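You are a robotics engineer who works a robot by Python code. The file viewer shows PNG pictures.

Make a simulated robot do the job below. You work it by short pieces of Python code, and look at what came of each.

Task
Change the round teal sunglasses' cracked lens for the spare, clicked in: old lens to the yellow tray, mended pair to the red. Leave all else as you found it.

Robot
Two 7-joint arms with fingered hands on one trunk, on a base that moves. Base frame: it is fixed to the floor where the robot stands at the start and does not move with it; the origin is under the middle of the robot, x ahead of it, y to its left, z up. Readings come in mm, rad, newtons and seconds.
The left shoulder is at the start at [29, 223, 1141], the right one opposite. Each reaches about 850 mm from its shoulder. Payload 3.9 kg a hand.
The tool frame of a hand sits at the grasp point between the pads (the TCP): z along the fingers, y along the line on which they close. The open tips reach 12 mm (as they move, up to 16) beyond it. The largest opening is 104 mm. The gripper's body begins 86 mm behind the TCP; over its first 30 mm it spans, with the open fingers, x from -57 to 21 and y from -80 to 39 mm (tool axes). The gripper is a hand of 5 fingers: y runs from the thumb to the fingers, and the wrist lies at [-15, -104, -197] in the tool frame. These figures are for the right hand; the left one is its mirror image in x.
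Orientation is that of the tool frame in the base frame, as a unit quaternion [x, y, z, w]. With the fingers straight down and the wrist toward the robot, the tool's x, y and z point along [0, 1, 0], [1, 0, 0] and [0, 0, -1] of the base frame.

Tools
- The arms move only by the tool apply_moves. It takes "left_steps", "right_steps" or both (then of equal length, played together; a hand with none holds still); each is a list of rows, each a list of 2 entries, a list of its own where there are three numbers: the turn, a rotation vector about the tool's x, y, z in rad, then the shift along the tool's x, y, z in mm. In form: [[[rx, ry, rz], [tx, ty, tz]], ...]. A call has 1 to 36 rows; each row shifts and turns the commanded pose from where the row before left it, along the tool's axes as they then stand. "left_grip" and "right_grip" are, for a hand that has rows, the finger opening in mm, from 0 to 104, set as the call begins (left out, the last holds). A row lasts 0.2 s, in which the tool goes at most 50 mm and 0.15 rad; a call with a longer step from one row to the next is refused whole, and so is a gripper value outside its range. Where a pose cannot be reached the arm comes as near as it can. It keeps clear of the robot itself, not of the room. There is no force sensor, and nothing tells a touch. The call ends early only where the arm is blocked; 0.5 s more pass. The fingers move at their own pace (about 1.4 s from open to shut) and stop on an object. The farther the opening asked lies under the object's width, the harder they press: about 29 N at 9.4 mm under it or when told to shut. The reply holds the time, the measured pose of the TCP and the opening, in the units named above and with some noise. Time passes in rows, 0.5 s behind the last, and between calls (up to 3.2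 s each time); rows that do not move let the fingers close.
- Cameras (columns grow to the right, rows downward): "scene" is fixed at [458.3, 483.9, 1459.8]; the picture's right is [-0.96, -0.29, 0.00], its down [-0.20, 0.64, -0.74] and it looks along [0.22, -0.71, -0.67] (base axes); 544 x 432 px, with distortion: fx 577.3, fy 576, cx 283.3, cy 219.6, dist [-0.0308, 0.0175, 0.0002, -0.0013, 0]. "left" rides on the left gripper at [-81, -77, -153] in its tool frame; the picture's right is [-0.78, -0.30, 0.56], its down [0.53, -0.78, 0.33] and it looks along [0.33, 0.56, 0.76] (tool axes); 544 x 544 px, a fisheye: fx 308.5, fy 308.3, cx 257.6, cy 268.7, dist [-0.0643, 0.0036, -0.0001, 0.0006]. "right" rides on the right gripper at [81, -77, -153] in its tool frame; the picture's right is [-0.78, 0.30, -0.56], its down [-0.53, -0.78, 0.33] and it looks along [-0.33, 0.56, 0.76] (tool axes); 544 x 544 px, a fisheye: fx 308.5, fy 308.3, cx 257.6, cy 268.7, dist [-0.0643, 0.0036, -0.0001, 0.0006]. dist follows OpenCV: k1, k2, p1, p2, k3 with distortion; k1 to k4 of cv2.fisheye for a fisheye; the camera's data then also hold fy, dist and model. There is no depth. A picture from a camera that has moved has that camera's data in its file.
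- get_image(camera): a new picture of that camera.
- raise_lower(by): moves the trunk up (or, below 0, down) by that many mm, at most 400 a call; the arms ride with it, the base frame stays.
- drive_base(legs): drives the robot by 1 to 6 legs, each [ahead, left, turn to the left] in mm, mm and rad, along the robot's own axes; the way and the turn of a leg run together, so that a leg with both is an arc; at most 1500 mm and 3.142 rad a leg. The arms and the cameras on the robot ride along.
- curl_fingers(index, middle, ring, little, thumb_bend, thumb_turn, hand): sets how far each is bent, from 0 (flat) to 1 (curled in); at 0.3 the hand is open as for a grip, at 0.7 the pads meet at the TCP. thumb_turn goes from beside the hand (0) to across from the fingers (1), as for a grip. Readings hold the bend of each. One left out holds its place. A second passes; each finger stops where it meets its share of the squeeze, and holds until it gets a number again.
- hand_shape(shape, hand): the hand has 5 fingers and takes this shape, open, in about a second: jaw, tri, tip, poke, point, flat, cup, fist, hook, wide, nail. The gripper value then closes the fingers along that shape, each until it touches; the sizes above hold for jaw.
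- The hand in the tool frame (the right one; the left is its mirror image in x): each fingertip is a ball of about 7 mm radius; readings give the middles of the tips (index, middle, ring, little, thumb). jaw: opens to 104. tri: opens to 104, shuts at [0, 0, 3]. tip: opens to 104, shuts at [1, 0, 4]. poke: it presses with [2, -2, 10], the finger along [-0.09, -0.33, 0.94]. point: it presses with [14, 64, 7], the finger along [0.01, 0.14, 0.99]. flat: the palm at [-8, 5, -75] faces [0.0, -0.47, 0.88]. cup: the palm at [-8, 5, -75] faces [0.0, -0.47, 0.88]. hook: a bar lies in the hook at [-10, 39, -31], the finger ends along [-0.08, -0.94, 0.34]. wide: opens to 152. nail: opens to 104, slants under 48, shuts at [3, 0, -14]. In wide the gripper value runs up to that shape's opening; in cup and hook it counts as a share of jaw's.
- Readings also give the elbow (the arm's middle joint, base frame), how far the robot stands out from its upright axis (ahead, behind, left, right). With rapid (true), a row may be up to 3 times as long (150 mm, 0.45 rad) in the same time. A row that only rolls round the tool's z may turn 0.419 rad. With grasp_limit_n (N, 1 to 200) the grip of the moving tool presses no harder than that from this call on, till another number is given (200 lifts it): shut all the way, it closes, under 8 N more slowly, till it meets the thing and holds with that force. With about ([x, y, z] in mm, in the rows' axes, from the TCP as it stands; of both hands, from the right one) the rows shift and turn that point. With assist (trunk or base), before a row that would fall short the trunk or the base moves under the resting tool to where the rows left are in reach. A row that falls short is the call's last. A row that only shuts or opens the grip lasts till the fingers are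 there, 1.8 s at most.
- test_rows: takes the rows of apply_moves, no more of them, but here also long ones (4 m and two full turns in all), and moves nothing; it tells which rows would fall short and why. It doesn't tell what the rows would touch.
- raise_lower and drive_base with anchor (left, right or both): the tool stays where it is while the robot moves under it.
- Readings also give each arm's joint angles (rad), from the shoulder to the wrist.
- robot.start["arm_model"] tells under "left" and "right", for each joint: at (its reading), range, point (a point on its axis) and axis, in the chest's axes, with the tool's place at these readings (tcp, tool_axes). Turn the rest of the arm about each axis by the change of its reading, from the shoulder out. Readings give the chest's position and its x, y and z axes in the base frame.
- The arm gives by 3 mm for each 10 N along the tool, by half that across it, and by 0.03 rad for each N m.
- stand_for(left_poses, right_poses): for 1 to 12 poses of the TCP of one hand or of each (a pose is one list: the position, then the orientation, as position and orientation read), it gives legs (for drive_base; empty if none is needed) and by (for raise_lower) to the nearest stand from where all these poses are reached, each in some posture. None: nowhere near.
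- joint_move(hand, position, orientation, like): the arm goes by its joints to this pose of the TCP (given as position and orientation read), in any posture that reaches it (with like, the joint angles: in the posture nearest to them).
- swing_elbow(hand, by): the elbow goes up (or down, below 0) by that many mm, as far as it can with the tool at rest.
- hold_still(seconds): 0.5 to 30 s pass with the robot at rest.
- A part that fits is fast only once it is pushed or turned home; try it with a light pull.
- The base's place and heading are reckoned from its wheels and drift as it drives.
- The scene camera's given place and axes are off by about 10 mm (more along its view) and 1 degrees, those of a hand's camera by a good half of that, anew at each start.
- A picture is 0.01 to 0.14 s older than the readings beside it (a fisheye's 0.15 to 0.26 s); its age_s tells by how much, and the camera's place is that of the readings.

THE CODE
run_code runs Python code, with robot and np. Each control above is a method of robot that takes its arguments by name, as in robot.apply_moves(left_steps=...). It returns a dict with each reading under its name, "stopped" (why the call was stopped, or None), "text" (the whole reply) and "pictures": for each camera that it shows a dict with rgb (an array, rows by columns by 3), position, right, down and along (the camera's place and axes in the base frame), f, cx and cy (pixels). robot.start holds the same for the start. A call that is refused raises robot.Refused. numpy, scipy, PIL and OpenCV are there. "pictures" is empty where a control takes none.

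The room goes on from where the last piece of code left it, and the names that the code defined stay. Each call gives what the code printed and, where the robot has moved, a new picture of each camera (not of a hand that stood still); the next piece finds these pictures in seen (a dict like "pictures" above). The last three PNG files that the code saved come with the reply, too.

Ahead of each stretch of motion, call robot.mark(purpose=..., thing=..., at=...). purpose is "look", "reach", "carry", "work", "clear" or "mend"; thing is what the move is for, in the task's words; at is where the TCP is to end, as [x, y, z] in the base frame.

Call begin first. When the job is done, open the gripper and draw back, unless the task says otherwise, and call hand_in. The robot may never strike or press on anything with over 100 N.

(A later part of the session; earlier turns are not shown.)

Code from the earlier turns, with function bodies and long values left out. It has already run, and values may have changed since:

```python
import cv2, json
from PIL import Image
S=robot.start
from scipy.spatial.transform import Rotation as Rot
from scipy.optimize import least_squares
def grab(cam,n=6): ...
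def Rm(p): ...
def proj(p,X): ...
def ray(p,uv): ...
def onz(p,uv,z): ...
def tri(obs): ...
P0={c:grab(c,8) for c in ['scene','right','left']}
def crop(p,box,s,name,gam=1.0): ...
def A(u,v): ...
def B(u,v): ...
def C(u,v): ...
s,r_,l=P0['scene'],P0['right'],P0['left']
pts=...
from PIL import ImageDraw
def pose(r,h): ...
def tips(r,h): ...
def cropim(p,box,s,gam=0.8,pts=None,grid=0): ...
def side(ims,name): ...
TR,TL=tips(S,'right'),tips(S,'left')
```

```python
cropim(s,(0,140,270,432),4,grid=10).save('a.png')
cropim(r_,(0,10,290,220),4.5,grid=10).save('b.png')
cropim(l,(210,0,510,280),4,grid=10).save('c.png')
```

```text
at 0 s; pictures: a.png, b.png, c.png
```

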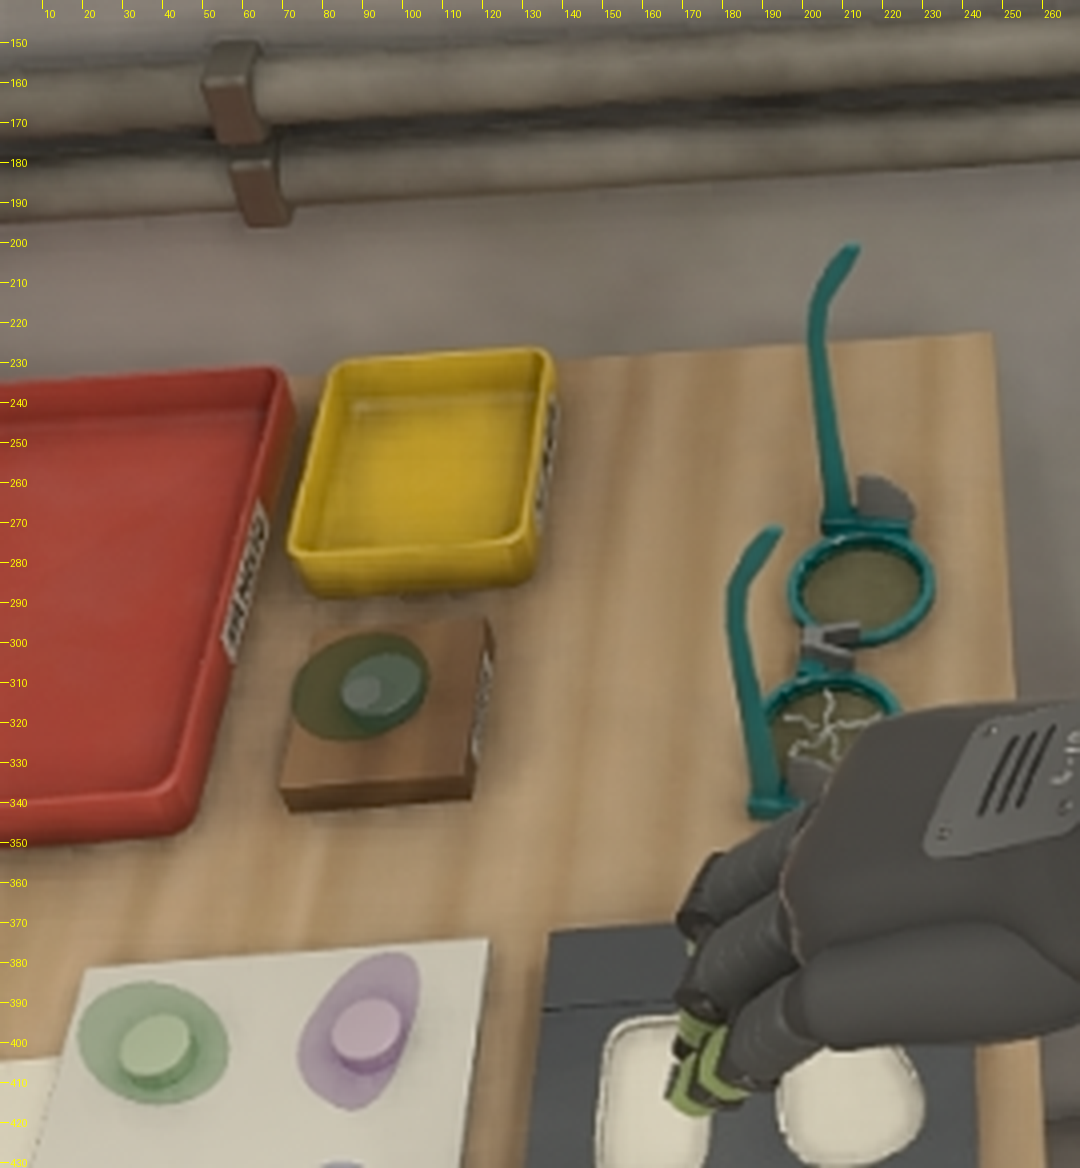

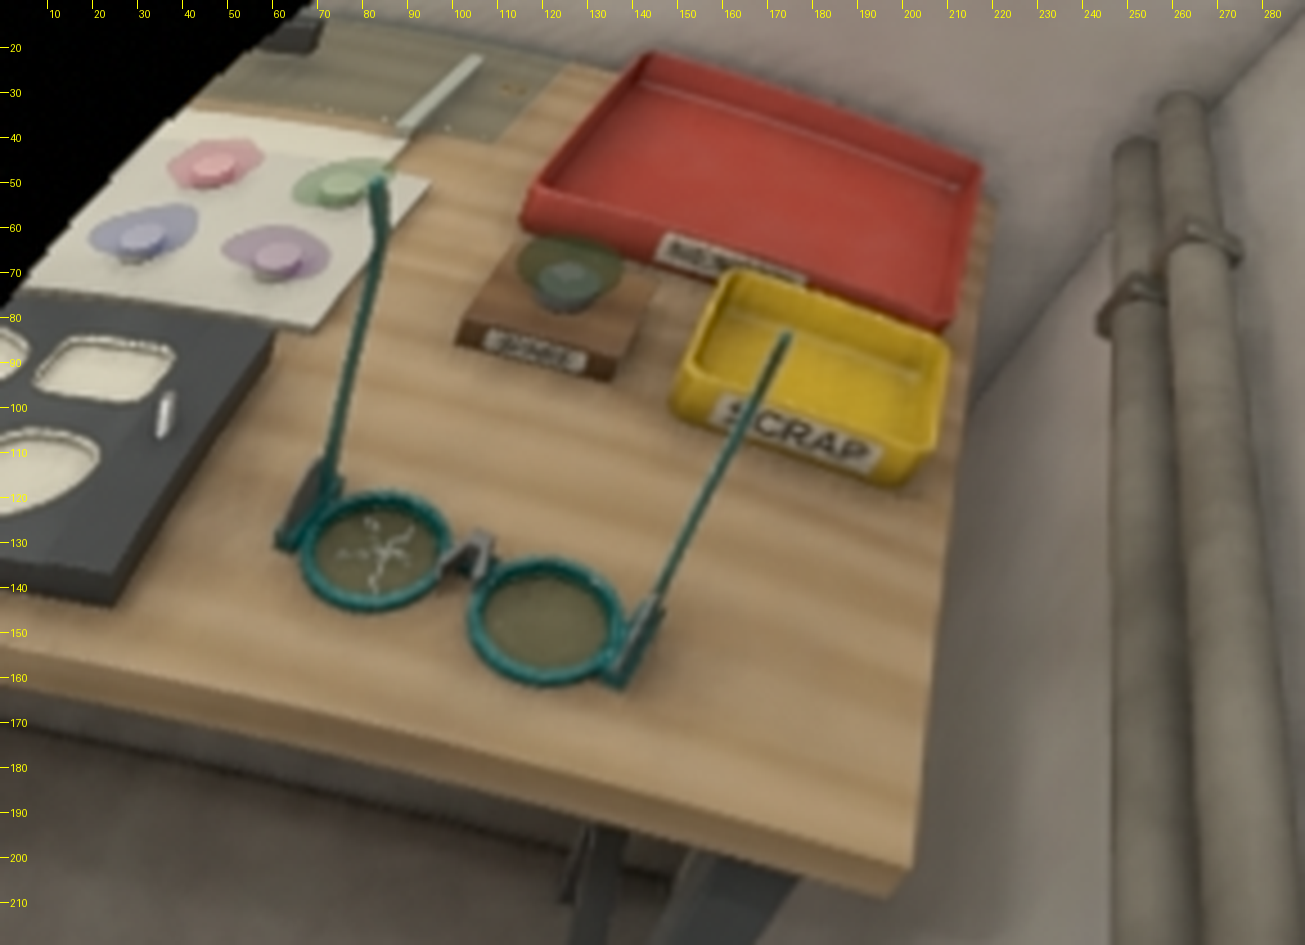

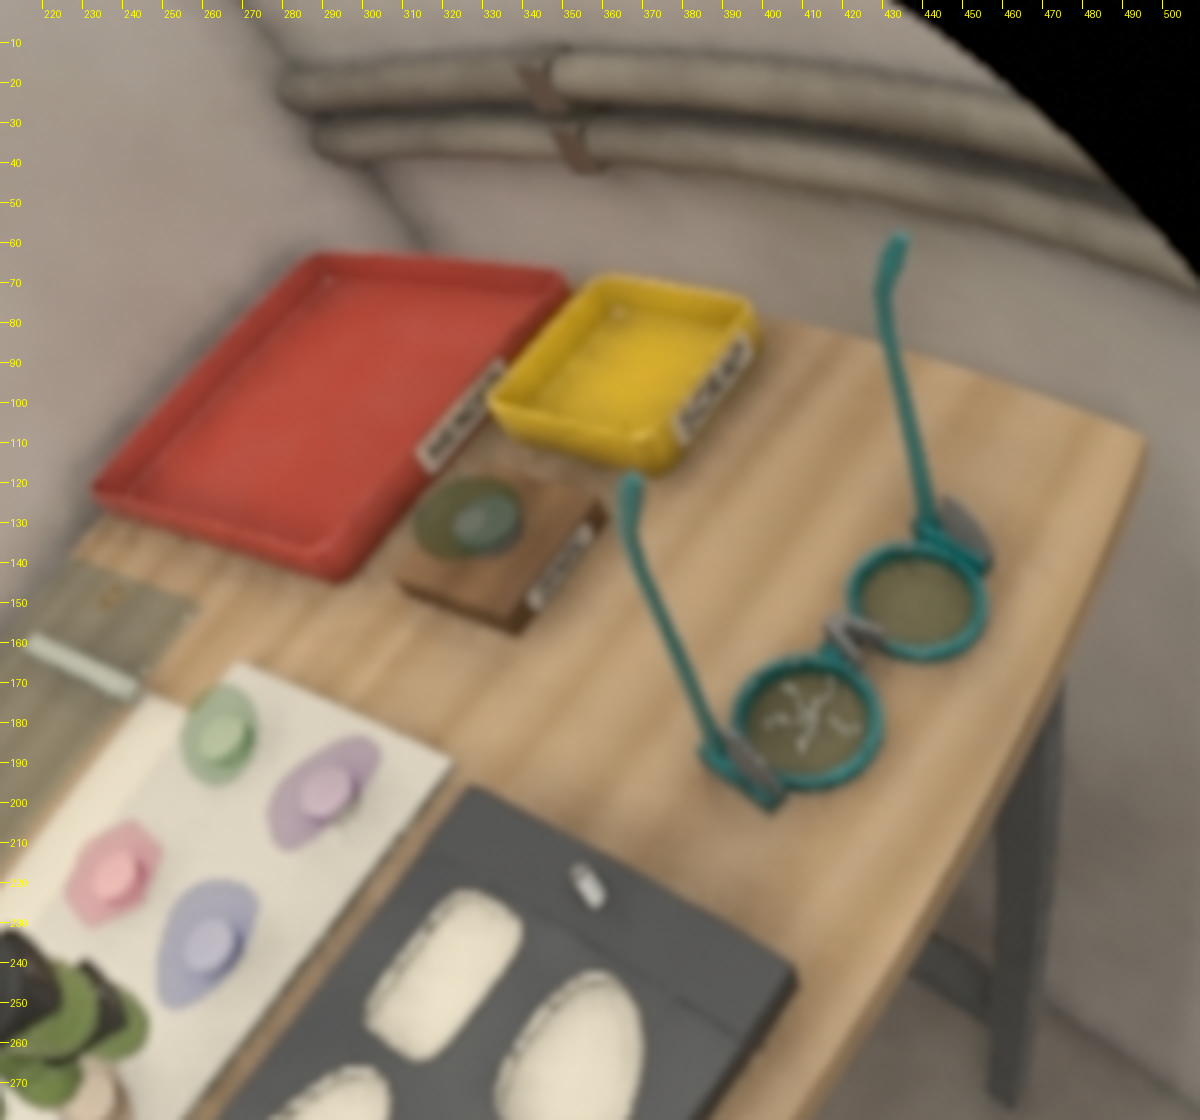

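```python
for c in P0: P0[c]['cam']=c
def A2(u,v): return np.array([u/4-.5,140+v/4-.5])
def B2(u,v): return np.array([u/4.5-.5,10+v/4.5-.5])
def C2(u,v): return np.array([210+u/4-.5,v/4-.5])
LM=dict(pts)
LM['corner']=[(s,A2(992,332)),(r_,B2(912,866)),(l,C2(1146,437))]
LM['sheet1']=[(s,A2(489,938)),(r_,B2(315,328)),(l,C2(454,763))]
LM['sheet2']=[(s,A2(85,968)),(r_,B2(433,181)),(l,C2(237,660))]
LM['mat1']=[(s,A2(549,932)),(r_,B2(275,333)),(l,C2(471,784))]
LM['mat2']=[(r_,B2(112,575)),(l,C2(795,968))]
LM['pegG']=[(s,A2(155,1044)),(r_,B2(342,184)),(l,C2(221,737))]
LM['pegP']=[(s,A2(366,1029)),(r_,B2(278,257)),(l,C2(326,794))]
LM['clampU']=[(s,A2(232,113)),(l,C2(542,87))]
LM['clampL']=[(s,A2(260,194)),(l,C2(572,151))]
LM['ped']=[(s,(55+487/12-.5,280+372/12-.5)),(r_,(95+442/14-.5,50+315/14-.5)),(l,(300+445/14-.5,100+425/14-.5))]
KN=[(r_,TR[0],(274.6,253.5),1.5),(r_,TR[1],(292.5,266.5),1.5),(r_,TR[2],(312.3,276),1.5),(r_,TR[4],(223.5,418.5),2),
    (l,TL[0],(237.5,255.3),1.5),(l,TL[1],(221,268),1.5),(l,TL[2],(201.5,276.5),1.5),(l,TL[4],(283,413),2),
    (s,TR[4],(437.3,138),1),(s,TR[0],(356.5,126),1),(s,TL[4],(315,418.5),1.5)]
CAL={c:np.zeros(6) for c in P0}
def cal(p,x=None):
    if x is None: x=CAL[p['cam']]
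    M=Rm(p); q={k:p[k] for k in ['f','fy','cx','cy','dist','model','cam','rgb']}
    if 'f32' in p: q['f32']=p['f32']
    M2=Rot.from_rotvec(x[:3]).as_matrix()@M
    q['right'],q['down'],q['along']=M2; q['position']=p['position']+x[3:]@M
    return q
FLAT=['corner','blockc_low','sheet1','sheet2']
def BA(verbose=True):
    global CAL,XS
    names=list(LM); cams=['scene','left','right']
    x0=np.r_[np.concatenate([CAL[c] for c in cams]),np.concatenate([tri([(cal(p),u) for p,u in LM[n]])[0] for n in names])]
    def f(x):
        cc={c:x[6*i:6*i+6] for i,c in enumerate(cams)}; X=dict(zip(names,x[18:].reshape(-1,3))); res=[]; cache={}
        def g(p):
            if id(p) not in cache: cache[id(p)]=cal(p,cc[p['cam']])
            return cache[id(p)]
        for n in names:
            for p,u in LM[n]: res+=list((proj(g(p),X[n])[0]-u)/0.6)
        for p,Y,u,sg in KN: res+=list((proj(g(p),Y)[0]-u)/sg)
        res+=list(cc['scene']/[.012,.012,.012,7,7,12])
        for c in cams[1:]: res+=list(cc[c]/[.008,.008,.008,4,4,6])
        res+=[(X['corner'][2]-X['blockc_low'][2])/1.5,(X['sheet1'][2]-X['sheet2'][2])/1.,(X['sheet1'][2]-X['corner'][2]-2)/2,(X['tipL'][2]-X['tipR'][2])/1.5,(X['pegG'][2]-X['pegP'][2])/1.]
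        return np.array(res)
    o=least_squares(f,x0,loss='soft_l1',x_scale='jac')
    CAL={c:o.x[6*i:6*i+6] for i,c in enumerate(cams)}; XS=dict(zip(names,o.x[18:].reshape(-1,3)))
    if verbose:
        cov=np.linalg.inv(o.jac.T@o.jac); sd=np.sqrt(np.diag(cov))
        for c in cams: print(c,np.degrees(CAL[c][:3]),CAL[c][3:])
        for i,n in enumerate(names): print(n,XS[n],sd[18+3*i:21+3*i],[list(np.round(proj(cal(p),XS[n])[0]-u,1)) for p,u in LM[n]].__str__().replace('np.float64',''))
        print([np.round(proj(cal(p),Y)[0]-u,1) for p,Y,u,sg in KN])
BA()
```

```text
scene [0.15 0.88 0.69] [  1.88   3.58 -18.37]
left [-0.18 -0.3   0.45] [ 1.97 -3.05 -7.88]
right [0.08 0.61 0.39] [ 0.53 -1.89 -1.15]
crack [718.11  44.51 802.19] [2.25 1.19 2.73] [[(-0.3), (0.1)], [(-0.5), (0.1)], [(0.3), (-0.4)]]
tipL [707.32  77.58 946.21] [1.66 0.94 1.71] [[(-0.2), (-0.2)], [(-0.1), (-0.1)], [(0.2), (0.2)]]
tipR [737.48 -52.77 946.19] [1.76 1.15 1.75] [[(-0.2), (-0.1)], [(-0.2), (0.1)], [(0.1), (-0.2)]]
corner [ 737.51 -174.66  799.92] [2.45 1.71 2.95] [[(0.1), (-0.1)], [(-0.1), (-0.2)], [(0.0), (-0.1)]]
lensR [732.56 -21.32 801.03] [2.25 1.21 2.71] [[(-0.0), (-0.2)], [(-0.0), (0.1)], [(-0.1), (0.2)]]
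spare [872.72  95.07 826.6 ] [3.37 1.31 3.08] [[(0.1), (-0.0)], [(0.2), (0.1)], [(-0.2), (0.1)]]
blockc [823.51 107.78 813.49] [3.08 1.38 3.4 ] [[(-0.2), (-1.9)], [(-0.3), (0.7)], [(-0.4), (0.4)]]
blockc_low [826.42 109.41 799.97] [3.07 1.32 3.04] [[(-0.3), (-0.2)], [(0.0), (-0.4)], [(0.5), (0.6)]]
nose [735.79  15.49 814.88] [2.22 1.15 2.61] [[(0.0), (-0.0)], [(-0.0), (0.1)], [(-0.1), (-0.1)]]
sheet1 [789.08 160.11 803.27] [2.8  1.27 3.06] [[(0.1), (0.2)], [(0.0), (0.1)], [(-0.1), (-0.3)]]
sheet2 [910.2  212.   803.49] [3.93 1.67 3.2 ] [[(-0.1), (-0.0)], [(0.2), (-0.0)], [(0.1), (0.3)]]
mat1 [764.26 159.14 816.94] [2.65 1.22 2.96] [[(0.3), (0.4)], [(0.5), (-0.4)], [(0.0), (-0.1)]]
mat2 [638.26 106.35 818.56] [1.99 1.08 3.01] [[(-0.4), (0.3)], [(-0.2), (-0.3)]]
pegG [865.01 232.49 812.99] [3.52 1.65 3.12] [[(0.1), (0.2)], [(0.2), (-0.0)], [(0.1), (-0.1)]]
pegP [804.43 206.65 812.78] [2.98 1.42 3.07] [[(0.2), (0.2)], [(0.0), (-0.2)], [(-0.1), (-0.3)]]
clampU [1030.03  -94.41  907.25] [5.26 3.01 3.93] [[(0.0), (-0.2)], [(-0.1), (0.3)]]
clampL [1025.35  -89.95  868.94] [5.4  3.1  4.26] [[(-0.0), (0.2)], [(0.1), (-0.3)]]
ped [867.97  89.64 823.08] [3.33 1.3  3.08] [[(0.1), (0.1)], [(0.1), (0.1)], [(-0.1), (-0.1)]]
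[array([ 2.4, -0.1]), array([-1. , -1.1]), array([0.1, 0.5]), array([ 1.4, -0.8]), array([0.2, 0.9]), array([ 0.4, -0.3]), array([-0.3, -0.7]), array([-0.5,  1.4]), array([0.1, 0.5]), array([0. , 0.5]), array([ 0.4, -0.3])]
at 0 s; pictures: none, as the robot has not moved
```

```python
ang=np.radians(23.2); U=np.array([np.cos(ang),np.sin(ang),0]); V=np.array([-np.sin(ang),np.cos(ang),0]); Z=np.array([0,0,1.]); O=np.array([737.5,-174.7,0])
def T2B(u,v,z): return O+u*U+v*V+z*Z
def B2T(X): X=np.array(X)-O; return np.stack([X@U,X@V,X@Z],-1)
def ortho(p,z,ur,vr,sc,gam=0.8,grid=20,pts=None):
    q=cal(p); us=np.arange(ur[1],ur[0],-1/sc); vs=np.arange(vr[1],vr[0],-1/sc)
    uu,vv=np.meshgrid(us,vs,indexing='ij'); X=O+uu.reshape(-1,1)*U+vv.reshape(-1,1)*V+z*Z
    m=proj(q,X).reshape(len(us),len(vs),2).astype(np.float32)
    a=cv2.remap(q.get('f32',q['rgb'].astype(np.float32)),m[...,0],m[...,1],cv2.INTER_CUBIC)
    im=Image.fromarray((255*(np.clip(a,0,255)/255)**gam).astype(np.uint8)); d=ImageDraw.Draw(im)
    for u in range((int(ur[0])//grid+1)*grid,int(ur[1]),grid):
        y=(ur[1]-u)*sc; d.line([0,y,8,y],fill='cyan'); d.text((10,y-5),str(u),fill='cyan')
        for v in range((int(vr[0])//grid+1)*grid,int(vr[1]),grid): x=(vr[1]-v)*sc; d.point([x,y],fill='white')
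    for v in range((int(vr[0])//grid+1)*grid,int(vr[1]),grid):
        x=(vr[1]-v)*sc; d.line([x,0,x,8],fill='cyan'); d.text((x-8,10),str(v),fill='cyan')
    if pts is not None:
        for t in np.atleast_2d(pts): x,y=(vr[1]-t[1])*sc,(ur[1]-t[0])*sc; d.ellipse([x-1,y-1,x+1,y+1],fill='red')
    return im
for n in XS: print(n,B2T(XS[n]))
side([ortho(p,807,(10,120),(85,275),3.3,grid=10) for p in (s,r_)],'a.png')
side([ortho(p,825,(160,480),(-20,280),1.7) for p in (s,r_,l)],'b.png')
side([ortho(p,827,(180,280),(150,250),5,grid=10) for p in (s,r_,l)],'c.png')
# pipes: planes from scene and right cams
def plane(p,a,b):
    q=cal(p); n=np.cross(ray(q,a),ray(q,b)); n/=np.linalg.norm(n); return n,n@q['position']
def line2(p1,p2):
    out=[]
    for u in (-400,0,300):
        out.append(B2T(np.linalg.solve(np.array([p1[0],p2[0],U]),[p1[1],p2[1],u+O@U])))
    return np.array(out)
print(line2(plane(s,A2(20,100),A2(1060,55)),plane(r_,B2(1190,160),B2(1247,930))))
print(line2(plane(s,A2(20,190),A2(1060,133)),plane(r_,B2(1138,200),B2(1155,930))))
print('elbow',B2T(S['right_elbow']),'robot',B2T([0,0,0]))
```

```text
crack [ 68.53 209.12 802.19]
tipL [ 71.65 243.77 946.21]
tipR [ 48.01 112.08 946.19]
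corner [  0.02   0.03 799.92]
lensR [ 55.88 142.93 801.03]
spare [230.56 194.69 826.6 ]
blockc [190.33 225.75 813.49]
blockc_low [193.65 226.11 799.97]
nose [ 73.35 175.48 814.88]
sheet1 [179.31 287.41 803.27]
sheet2 [311.07 287.4  803.49]
mat1 [156.11 296.3  816.94]
mat2 [ 19.5  297.42 818.56]
pegG [277.61 324.03 812.99]
pegP [211.75 324.15 812.78]
clampU [300.51 -41.44 907.25]
clampL [297.96 -35.5  868.94]
ped [224.05 191.57 823.08]
[[-400.    -61.85  893.68]
 [   0.    -58.17  901.83]
 [ 300.    -55.41  907.93]]
[[-400.    -53.49  863.08]
 [   0.    -52.91  864.3 ]
 [ 300.    -52.46  865.22]]
elbow [-499.8    26.43  952.8 ] robot [-609.04  451.11    0.  ]
at 0 s; pictures: a.png, b.png, c.png
```

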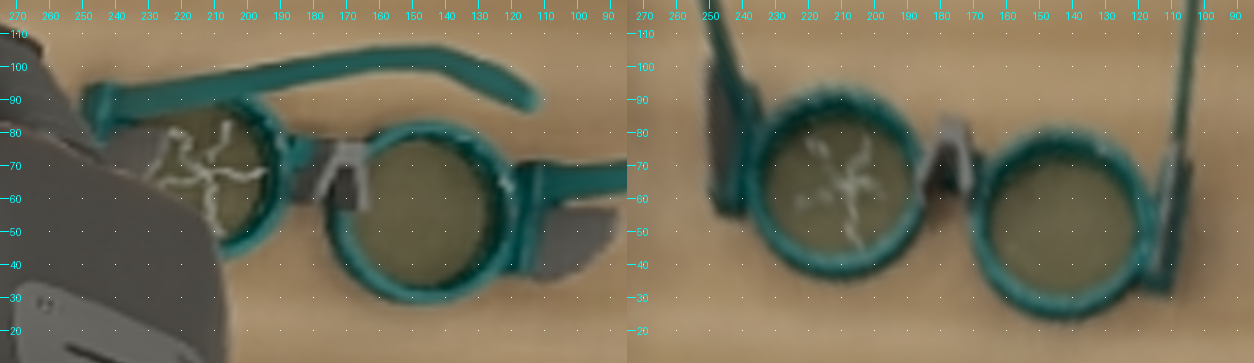

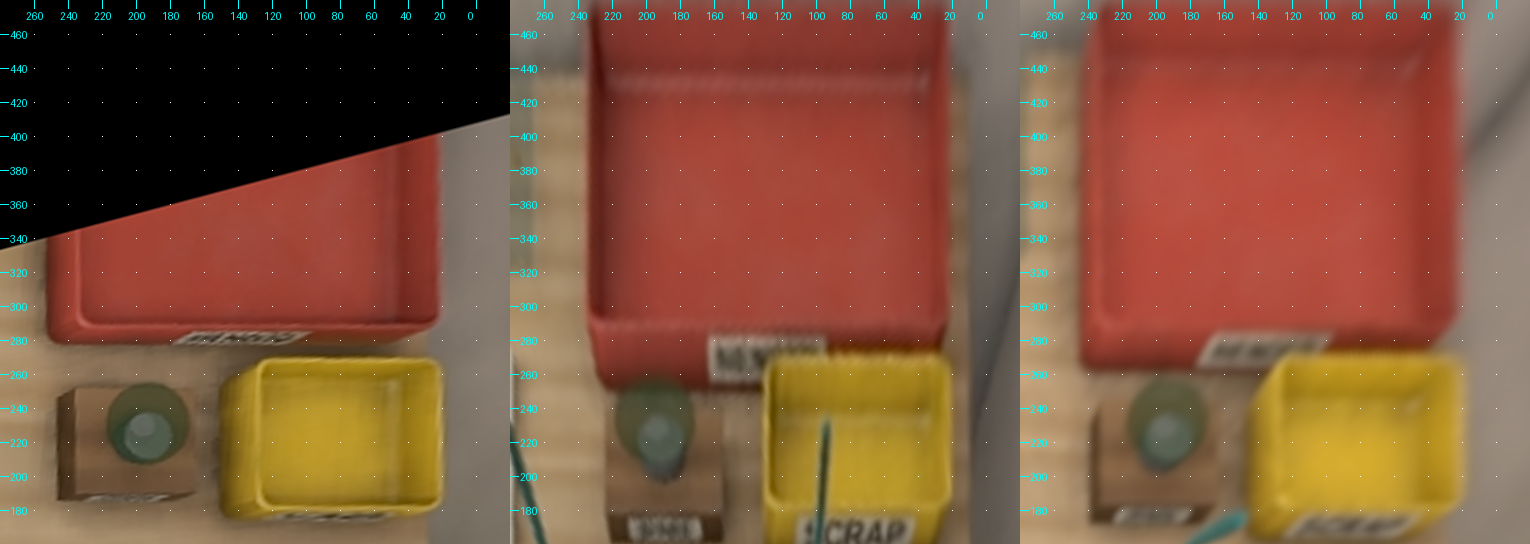

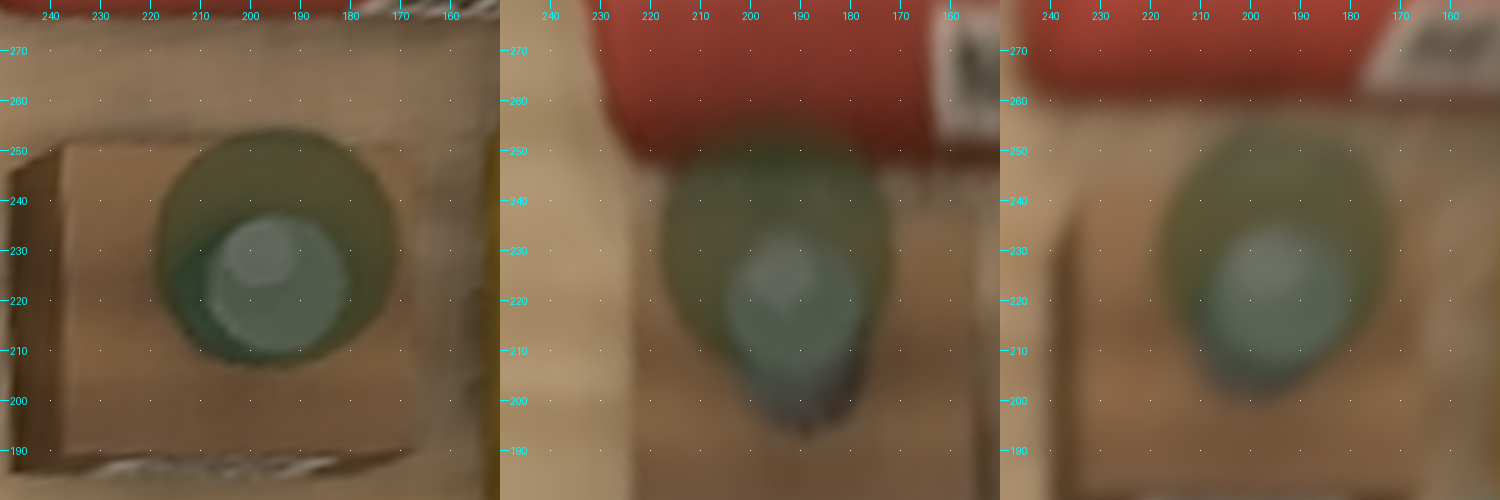

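```python
side([cropim(r_,(0,370,110,544),4,gam=0.6,grid=10),cropim(l,(430,380,544,544),4,gam=0.6,grid=10)],'a.png')
side([cropim(r_,(60,170,210,330),4,gam=0.6,grid=10),cropim(l,(150,420,340,544),4,gam=0.6,grid=10)],'b.png')
def Rtool(yaw=0,pitch=0,roll=0):
    # yaw: of tool y from U toward V; pitch>0: fingers lean forward; roll about tool y
    y=np.cos(yaw)*U+np.sin(yaw)*V; z=-Z; x=np.cross(y,z); R=np.c_[x,y,z]
    return R@Rot.from_rotvec([-pitch,0,0]).as_matrix()@Rot.from_rotvec([0,roll,0]).as_matrix()
def PS(u,v,z,R): return list(T2B(u,v,z))+list(Rot.from_matrix(R).as_quat())
ps=[PS(66,210,811,Rtool(-.16)),PS(66,210,880,Rtool(-.16)),PS(226,97,836,Rtool()),PS(230,195,830,Rtool()),PS(345,165,815,Rtool()),PS(345,165,900,Rtool())]
r=robot.stand_for(right_poses=ps); print(r)
print(onz(cal(r_),(110,298),0),B2T(onz(cal(r_),(110,298),0)),B2T(onz(cal(l),(462,276),0)))
```

```text
{'stopped': None, 'text': 'legs: [[375.0, 75.0, 0.0]]\nby: -100.0', 'legs': [[375.0, 75.0, 0.0]], 'by': -100.0, 'pictures': {}}
[ 762.65 -119.21    0.  ] [44.97 41.09  0.  ] [45.03 41.66  0.  ]
at 0 s; pictures: scene, a.png, b.png
```

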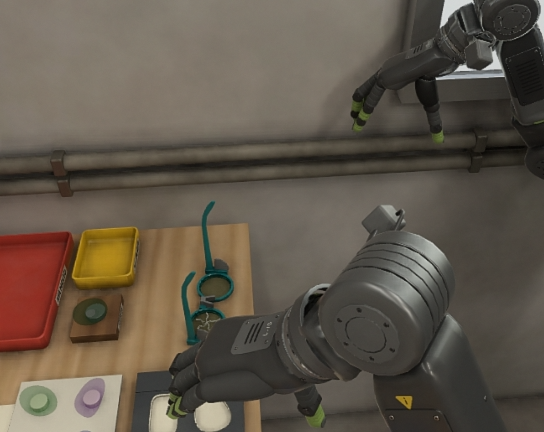

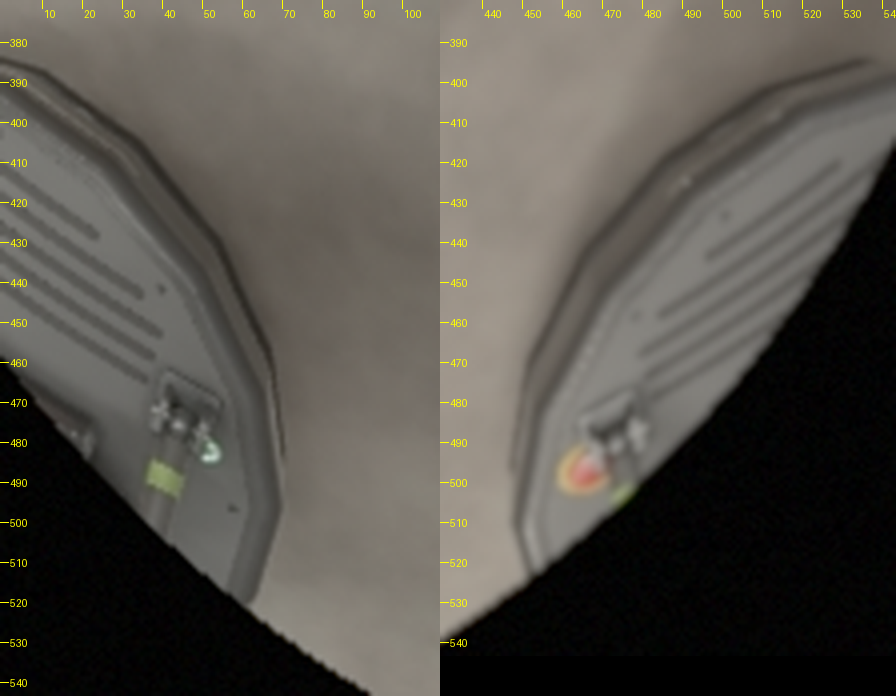

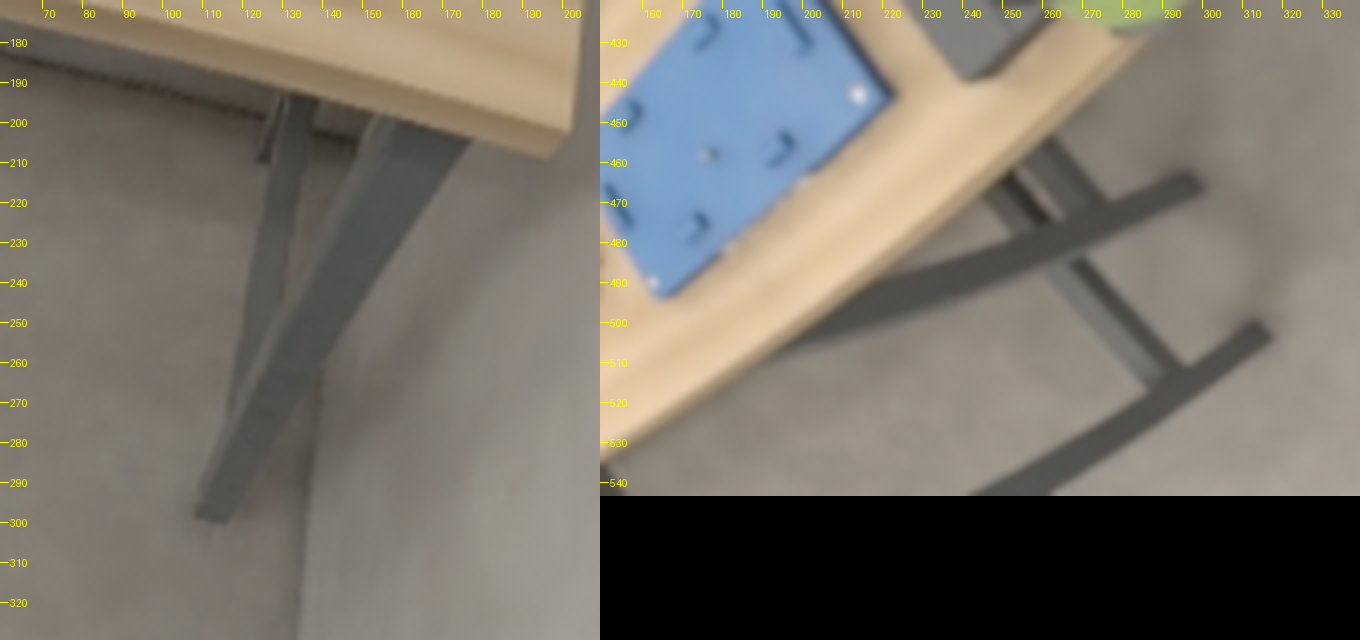

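```python
for z in (50,150,250):
    print(z,[np.round(onz(cal(r_),uv,z)[:2]) for uv in [(10,388),(34,405),(54,431),(67,459),(70,495)]],[np.round(onz(cal(l),uv,z)[:2]) for uv in [(512,401),(485,419),(465,442),(452,470),(447,497)]])
print('wall',B2T(onz(cal(r_),(135,310),0)),B2T(onz(cal(r_),(135,500),0)),'backwall',B2T(onz(cal(r_),(110,196),0)),'legs',B2T(onz(cal(l),(298,464),0)),B2T(onz(cal(l),(315,501),0)))
AM=S['arm_model']
def fk(h,q):
    m=AM[h]; R=np.eye(3); t=np.zeros(3); pts=[]
    for i in range(7):
        a=R@np.array(m['axis'][i]); p=R@np.array(m['point'][i])+t; pts.append(p)
        Ri=Rot.from_rotvec(a/np.linalg.norm(a)*(q[i]-m['at'][i])).as_matrix(); R=Ri@R; t=Ri@(t-p)+p
    return R@np.array(m['tcp'])+t, R@np.array(m['tool_axes']).T, np.array(pts)
cp=np.array(S['chest position']); CA=np.array(S['chest axes']).T
p,R,pp=fk('right',S['right_joint angles']); print(cp+CA@p,CA@R,(pp@CA.T+cp))
def ik(h,p,R,cp,CA,q0):
    pc=CA.T@(p-cp); Rc=CA.T@R; rg=np.array(AM[h]['range'])
    def f(q):
        a,b,_=fk(h,q); return np.r_[a-pc,300*Rot.from_matrix(b@Rc.T).as_rotvec(),2*(q-q0)]
    o=least_squares(f,np.clip(q0,rg[:,0]+1e-3,rg[:,1]-1e-3),bounds=(rg[:,0],rg[:,1]))
    return o.x,np.linalg.norm(o.fun[:6]),fk(h,o.x)[2]@CA.T+cp
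def trystand(u,v,hd,dz,ps):
    Rz=Rot.from_rotvec([0,0,ang+hd]).as_matrix(); c=T2B(u,v,0)+Rz@cp+[0,0,dz]; q=np.array(S['right_joint angles'])
    print('stand',u,v,hd,dz,T2B(u,v,0))
    for P in ps:
        q,e,pp=ik('right',np.array(P[:3]),Rot.from_quat(P[3:]).as_matrix(),c,Rz@CA,q); print('  ',q,round(e,1),'elbow',B2T(pp[3]).round())
trystand(-330,490,0,0,ps); trystand(-330,490,0,-100,ps); trystand(-290,480,-0.1,-60,ps)
```

```text
50 [array([243.,  61.]), array([245., -44.]), array([ 199., -145.]), array([ 121., -222.]), array([ -24., -274.])] [array([244., -68.]), array([248.,  49.]), array([210., 143.]), array([129., 218.]), array([ 24., 264.])]
150 [array([261.,  42.]), array([263., -54.]), array([ 221., -145.]), array([ 150., -215.]), array([  19., -262.])] [array([266., -48.]), array([269.,  58.]), array([235., 144.]), array([161., 212.]), array([ 66., 254.])]
250 [array([279.,  24.]), array([280., -63.]), array([ 243., -145.]), array([ 179., -208.]), array([  61., -251.])] [array([288., -28.]), array([291.,  68.]), array([260., 145.]), array([194., 207.]), array([108., 244.])]
wall [ 15.51 -64.74   0.  ] [-761.77  -50.93    0.  ] backwall [487.25 124.21   0.  ] legs [  61.75 1020.52    0.  ] [-121.82 1084.29    0.  ]
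[ 513.62 -227.96 1002.64] [[-0.  1.  0.]
 [ 1.  0.  0.]
 [ 0.  0. -1.]] [[  28.55 -153.6  1141.06]
 [  28.55 -223.1  1141.06]
 [  95.98 -260.88 1080.28]
 [ 267.55 -344.39  951.64]
 [ 325.14 -315.67 1026.59]
 [ 408.99 -243.08 1199.73]
 [ 442.15 -243.05 1155.83]]
stand -330 490 0 0 [241.15 145.68   0.  ]
   [ 0.07  0.47 -0.05  2.29  0.26 -1.61  0.46] 0.0 elbow [-280.  118.  849.]
   [ 0.25  0.5  -0.02  2.37  0.36 -1.87  0.48] 0.0 elbow [-227.  111.  862.]
   [ 0.56  0.55  0.01  1.57  0.56 -1.42 -0.01] 0.0 elbow [-153.   94.  905.]
   [ 0.57  0.41 -0.13  1.68  0.38 -1.48  0.16] 0.0 elbow [-139.  139.  886.]
   [ 0.91  0.33 -0.18  1.02  0.38 -1.2  -0.03] 0.0 elbow [-56. 165. 949.]
   [ 1.02  0.35 -0.18  1.11  0.39 -1.39 -0.  ] 0.0 elbow [-38. 158. 978.]
stand -330 490 0 -100 [241.15 145.68   0.  ]
   [ 0.36  0.49 -0.01  2.39  0.4  -1.99  0.47] 0.0 elbow [-199.  113.  770.]
   [ 0.67  0.83 -0.21  2.39  0.79 -2.01  0.84] 0.0 elbow [-158.   29.  867.]
   [ 0.78  0.81 -0.25  1.63  0.8  -1.51  0.21] 0.0 elbow [-136.   33.  881.]
   [ 0.83  0.66 -0.37  1.75  0.65 -1.6   0.4 ] 0.0 elbow [-106.   73.  863.]
   [ 1.09  0.49 -0.45  1.12  0.61 -1.34  0.14] 0.0 elbow [-41. 120. 905.]
   [ 1.26  0.49 -0.45  1.11  0.63 -1.49  0.13] 0.0 elbow [-22. 121. 949.]
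stand -290 480 -0.1 -60 [281.86 152.24   0.  ]
   [ 0.25  0.48 -0.16  2.43  0.32 -1.86  0.51] 0.0 elbow [-226.  101.  797.]
   [ 0.55  0.68 -0.27  2.46  0.62 -2.01  0.78] 0.0 elbow [-167.   41.  861.]
   [ 0.69  0.69 -0.25  1.71  0.72 -1.49  0.2 ] 0.0 elbow [-139.   36.  885.]
   [ 0.73  0.53 -0.39  1.82  0.55 -1.58  0.38] 0.0 elbow [-110.   78.  866.]
   [ 0.98  0.39 -0.44  1.22  0.53 -1.33  0.16] 0.0 elbow [-42. 114. 909.]
   [ 1.13  0.39 -0.43  1.25  0.57 -1.5   0.16] 0.0 elbow [-20. 111. 948.]
at 0 s; pictures: none, as the robot has not moved
```

```python
ql=cal(l)
for nm,uv in [('dispbase1',(101,470)),('dispbase2',(166,387)),('bluecorner',(222,444)),('sheetL',(217,332)),('matL',(242,438))]:
    print(nm,B2T(onz(ql,uv,800)))
for uv in [(35,237),(80,274),(42,298),(5,322)]:
    d=ray(ql,uv); c=B2T(ql['position']); dd=np.array([d@U,d@V,d[2]])
    print(uv,[ (c+dd*(u-c[0])/dd[0]).round() for u in (300,380,450)])
ortho(l,800,(-40,520),(250,1200),1.2,grid=50).save('a.png')
```

```text
dispbase1 [ 198.94 1047.08  800.  ]
dispbase2 [193.24 697.97 800.  ]
bluecorner [ 44.34 663.82 800.  ]
sheetL [178.43 552.94 800.  ]
matL [ 29.46 628.53 800.  ]
(35, 237) [array([ 300.,  575., 1082.]), array([ 380.,  610., 1069.]), array([ 450.,  640., 1057.])]
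(80, 274) [array([300., 599., 989.]), array([380., 639., 957.]), array([450., 674., 929.])]
(42, 298) [array([ 300.,  663., 1032.]), array([ 380.,  716., 1009.]), array([450., 762., 988.])]
(5, 322) [array([ 300.,  734., 1082.]), array([ 380.,  801., 1069.]), array([ 450.,  859., 1057.])]
at 0 s; pictures: a.png
```

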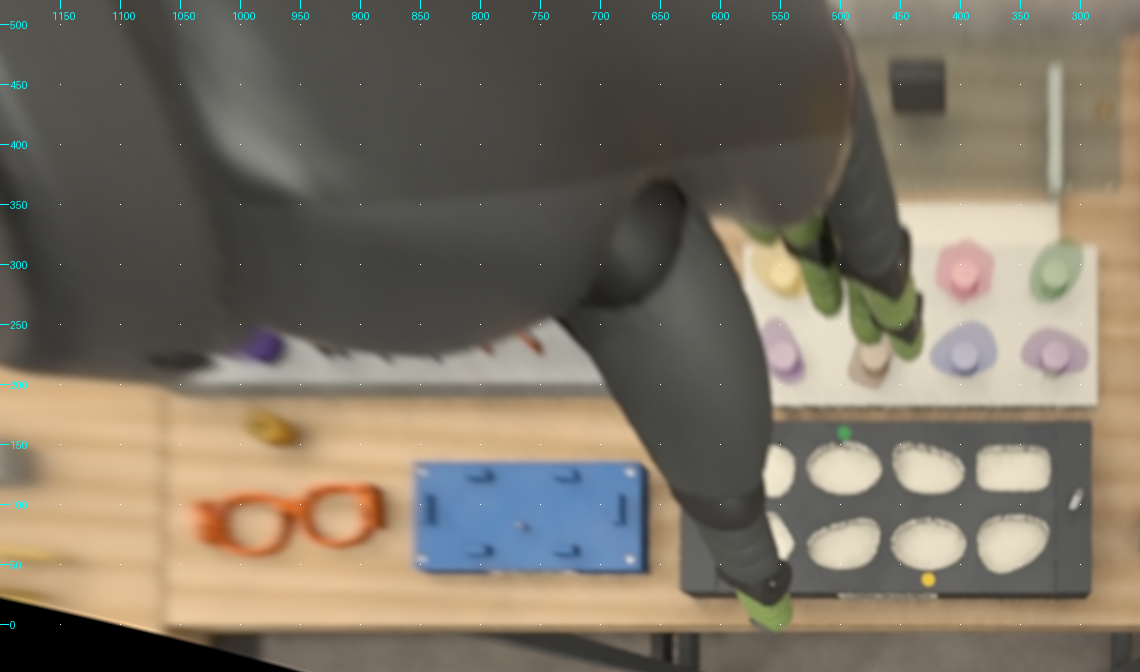

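```python
trystand(-290,490,-ang,0,ps); trystand(-300,490,-ang+0.05,0,ps)
print(robot.test_rows(right_steps=[[[0,0,0],[50,0,0]]]))
```

```text
stand -290 490 -0.40491638646268446 0 [277.92 161.43   0.  ]
   [ 0.4   0.37 -0.52  2.12  0.27 -1.58  0.44] 0.0 elbow [-287.  127.  855.]
   [ 0.55  0.34 -0.48  2.19  0.36 -1.8   0.45] 0.0 elbow [-243.  119.  873.]
   [ 0.86  0.27 -0.42  1.32  0.56 -1.33 -0.05] 0.0 elbow [-163.  107.  931.]
   [ 0.8   0.14 -0.52  1.44  0.4  -1.38  0.13] 0.0 elbow [-153.  149.  912.]
   [ 1.19 -0.08 -0.49  0.53  0.47 -0.97 -0.12] 0.1 elbow [ -60.  187. 1018.]
   [ 1.26 -0.05 -0.48  0.69  0.48 -1.18 -0.06] 0.0 elbow [ -56.  175. 1039.]
stand -300 490 -0.3549163864626845 0 [268.73 157.49   0.  ]
   [ 0.38  0.39 -0.48  2.12  0.27 -1.58  0.45] 0.0 elbow [-286.  123.  855.]
   [ 0.53  0.36 -0.44  2.2   0.35 -1.81  0.46] 0.0 elbow [-242.  116.  873.]
   [ 0.84  0.3  -0.39  1.33  0.55 -1.33 -0.04] 0.0 elbow [-162.  104.  930.]
   [ 0.79  0.17 -0.49  1.45  0.4  -1.38  0.14] 0.0 elbow [-152.  147.  911.]
   [ 1.18 -0.03 -0.46  0.55  0.46 -0.98 -0.11] 0.1 elbow [ -61.  185. 1014.]
   [ 1.26 -0.01 -0.45  0.7   0.47 -1.19 -0.05] 0.0 elbow [ -55.  173. 1037.]
{'stopped': None, 'text': 'every row is in reach\nright fingertips at the last pose, as now bent (base frame): [[573.0, -172.0, 999.0], [574.0, -189.0, 998.0], [574.0, -206.0, 1002.0], [572.0, -221.0, 1021.0], [456.0, -178.0, 1000.0]]', 'every row is in reach': '', 'right fingertips at the last pose, as now bent (base frame)': [[573.0, -172.0, 999.0], [574.0, -189.0, 998.0], [574.0, -206.0, 1002.0], [572.0, -221.0, 1021.0], [456.0, -178.0, 1000.0]], 'pictures': {}}
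at 0 s; pictures: scene
```

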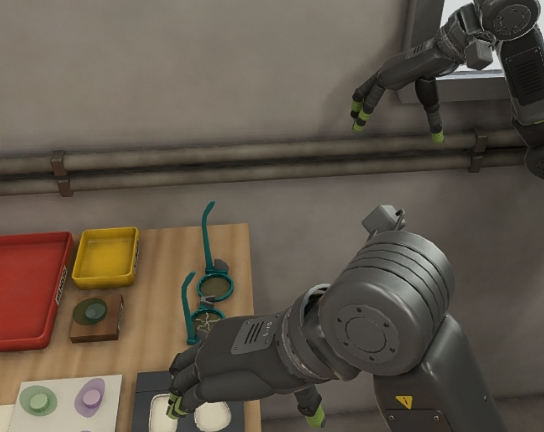

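```python
robot.mark(purpose='reach',thing='round teal sunglasses',at=[801,-58,1000])
r=robot.drive_base(legs=[[285,170,0]])
print(r['text']); LAST=r
```

```text
t: 2.9
left_position: [847.7, 412.5, 991.0]
left_orientation: [0.706, 0.708, -0.001, -0.001]
left_opening: 103.6
left_shape: jaw
left_bend: [0.3, 0.3, 0.3, 0.3, 0.3, 0.97]
left_fingertips: [[-6.0, 57.6, 3.2], [10.6, 58.4, 3.9], [27.7, 60.0, -0.5], [43.1, 56.9, -18.9], [-0.2, -59.4, 2.4]]
left_joint angles: [0.941, 0.333, -0.213, 1.751, 0.387, -1.894, 0.272]
left_elbow: [560.5, 499.2, 958.1]
right_position: [798.0, -55.2, 1000.8]
right_orientation: [0.707, 0.707, 0.0, -0.001]
right_opening: 103.5
right_shape: jaw
right_bend: [0.3, 0.3, 0.3, 0.3, 0.3, 0.97]
right_fingertips: [[5.4, 58.4, 2.7], [-10.1, 59.1, 4.6], [-27.9, 59.0, 0.3], [-43.1, 57.4, -18.6], [0.0, -59.7, 2.5]]
right_joint angles: [0.902, 0.396, -0.246, 1.957, 0.475, -2.012, 0.4]
right_elbow: [552.8, -176.4, 951.7]
trunk travel left (down, up): [-258.0, 133.0]
robot x, y, heading: [285.1, 174.6, 0.007]
stands out: [642.0, 389.0, 393.0, 415.0]
chest position: [273.2, 172.8, 1142.6]
chest axes: [[0.9978, 0.0016, -0.0666], [-0.0016, 1.0, 0.0001], [0.0666, 0.0, 0.9978]]
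at 3 s; pictures: scene, right, left
```

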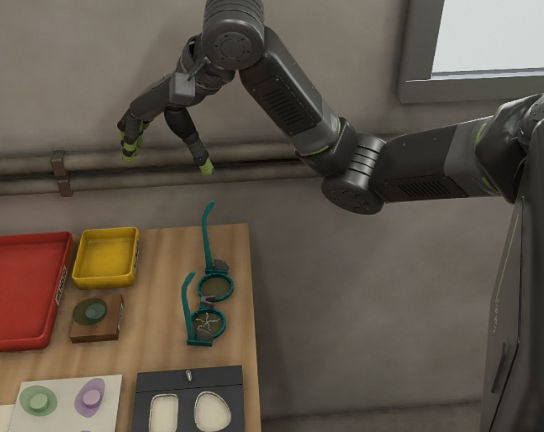

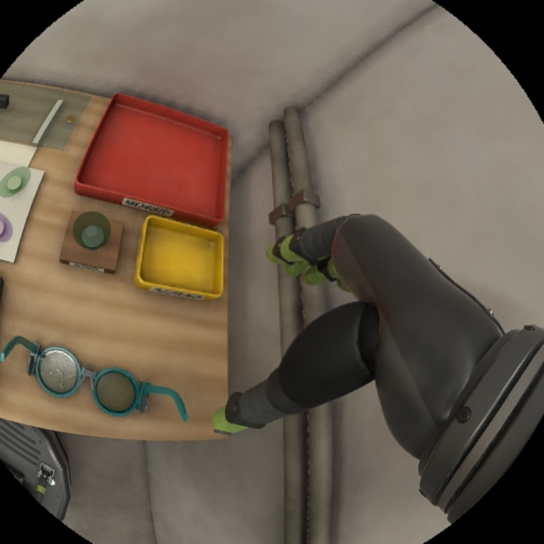

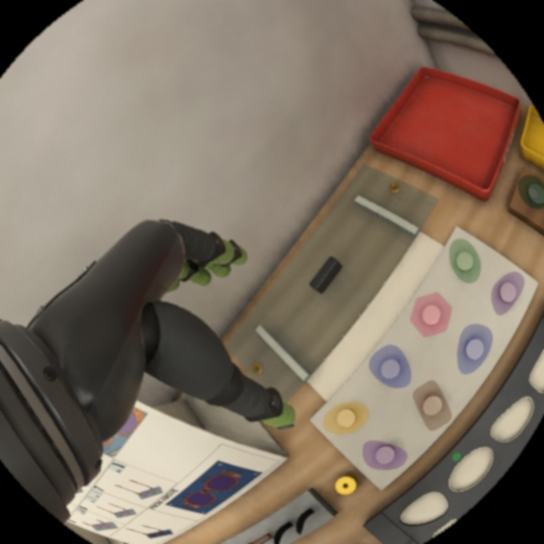

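```python
def grab(cam,n=6):
    ps=[robot.get_image(camera=cam)['pictures'][cam] for i in range(n)]
    p=dict(ps[-1]); p['f32']=np.mean([q['rgb'].astype(np.float32) for q in ps],0); p['rgb']=np.clip(p['f32']+0.5,0,255).astype(np.uint8)
    for k in ['position','right','down','along']: p[k]=np.mean([q[k] for q in ps],0)
    p['cam']=cam; return p
P1={c:grab(c,8) for c in ['scene','right','left']}
s1,r1,l1=P1['scene'],P1['right'],P1['left']
cropim(r1,(0,325,195,430),7,gam=0.75,grid=10).save('a.png')
cropim(s1,(175,250,245,355),11,gam=0.7,grid=10).save('b.png')
cropim(r1,(0,85,250,310),5,gam=0.8,grid=10,pts=proj(cal(r1),list(XS.values()))).save('c.png')
```

```text
at 3 s; pictures: a.png, b.png, c.png
```

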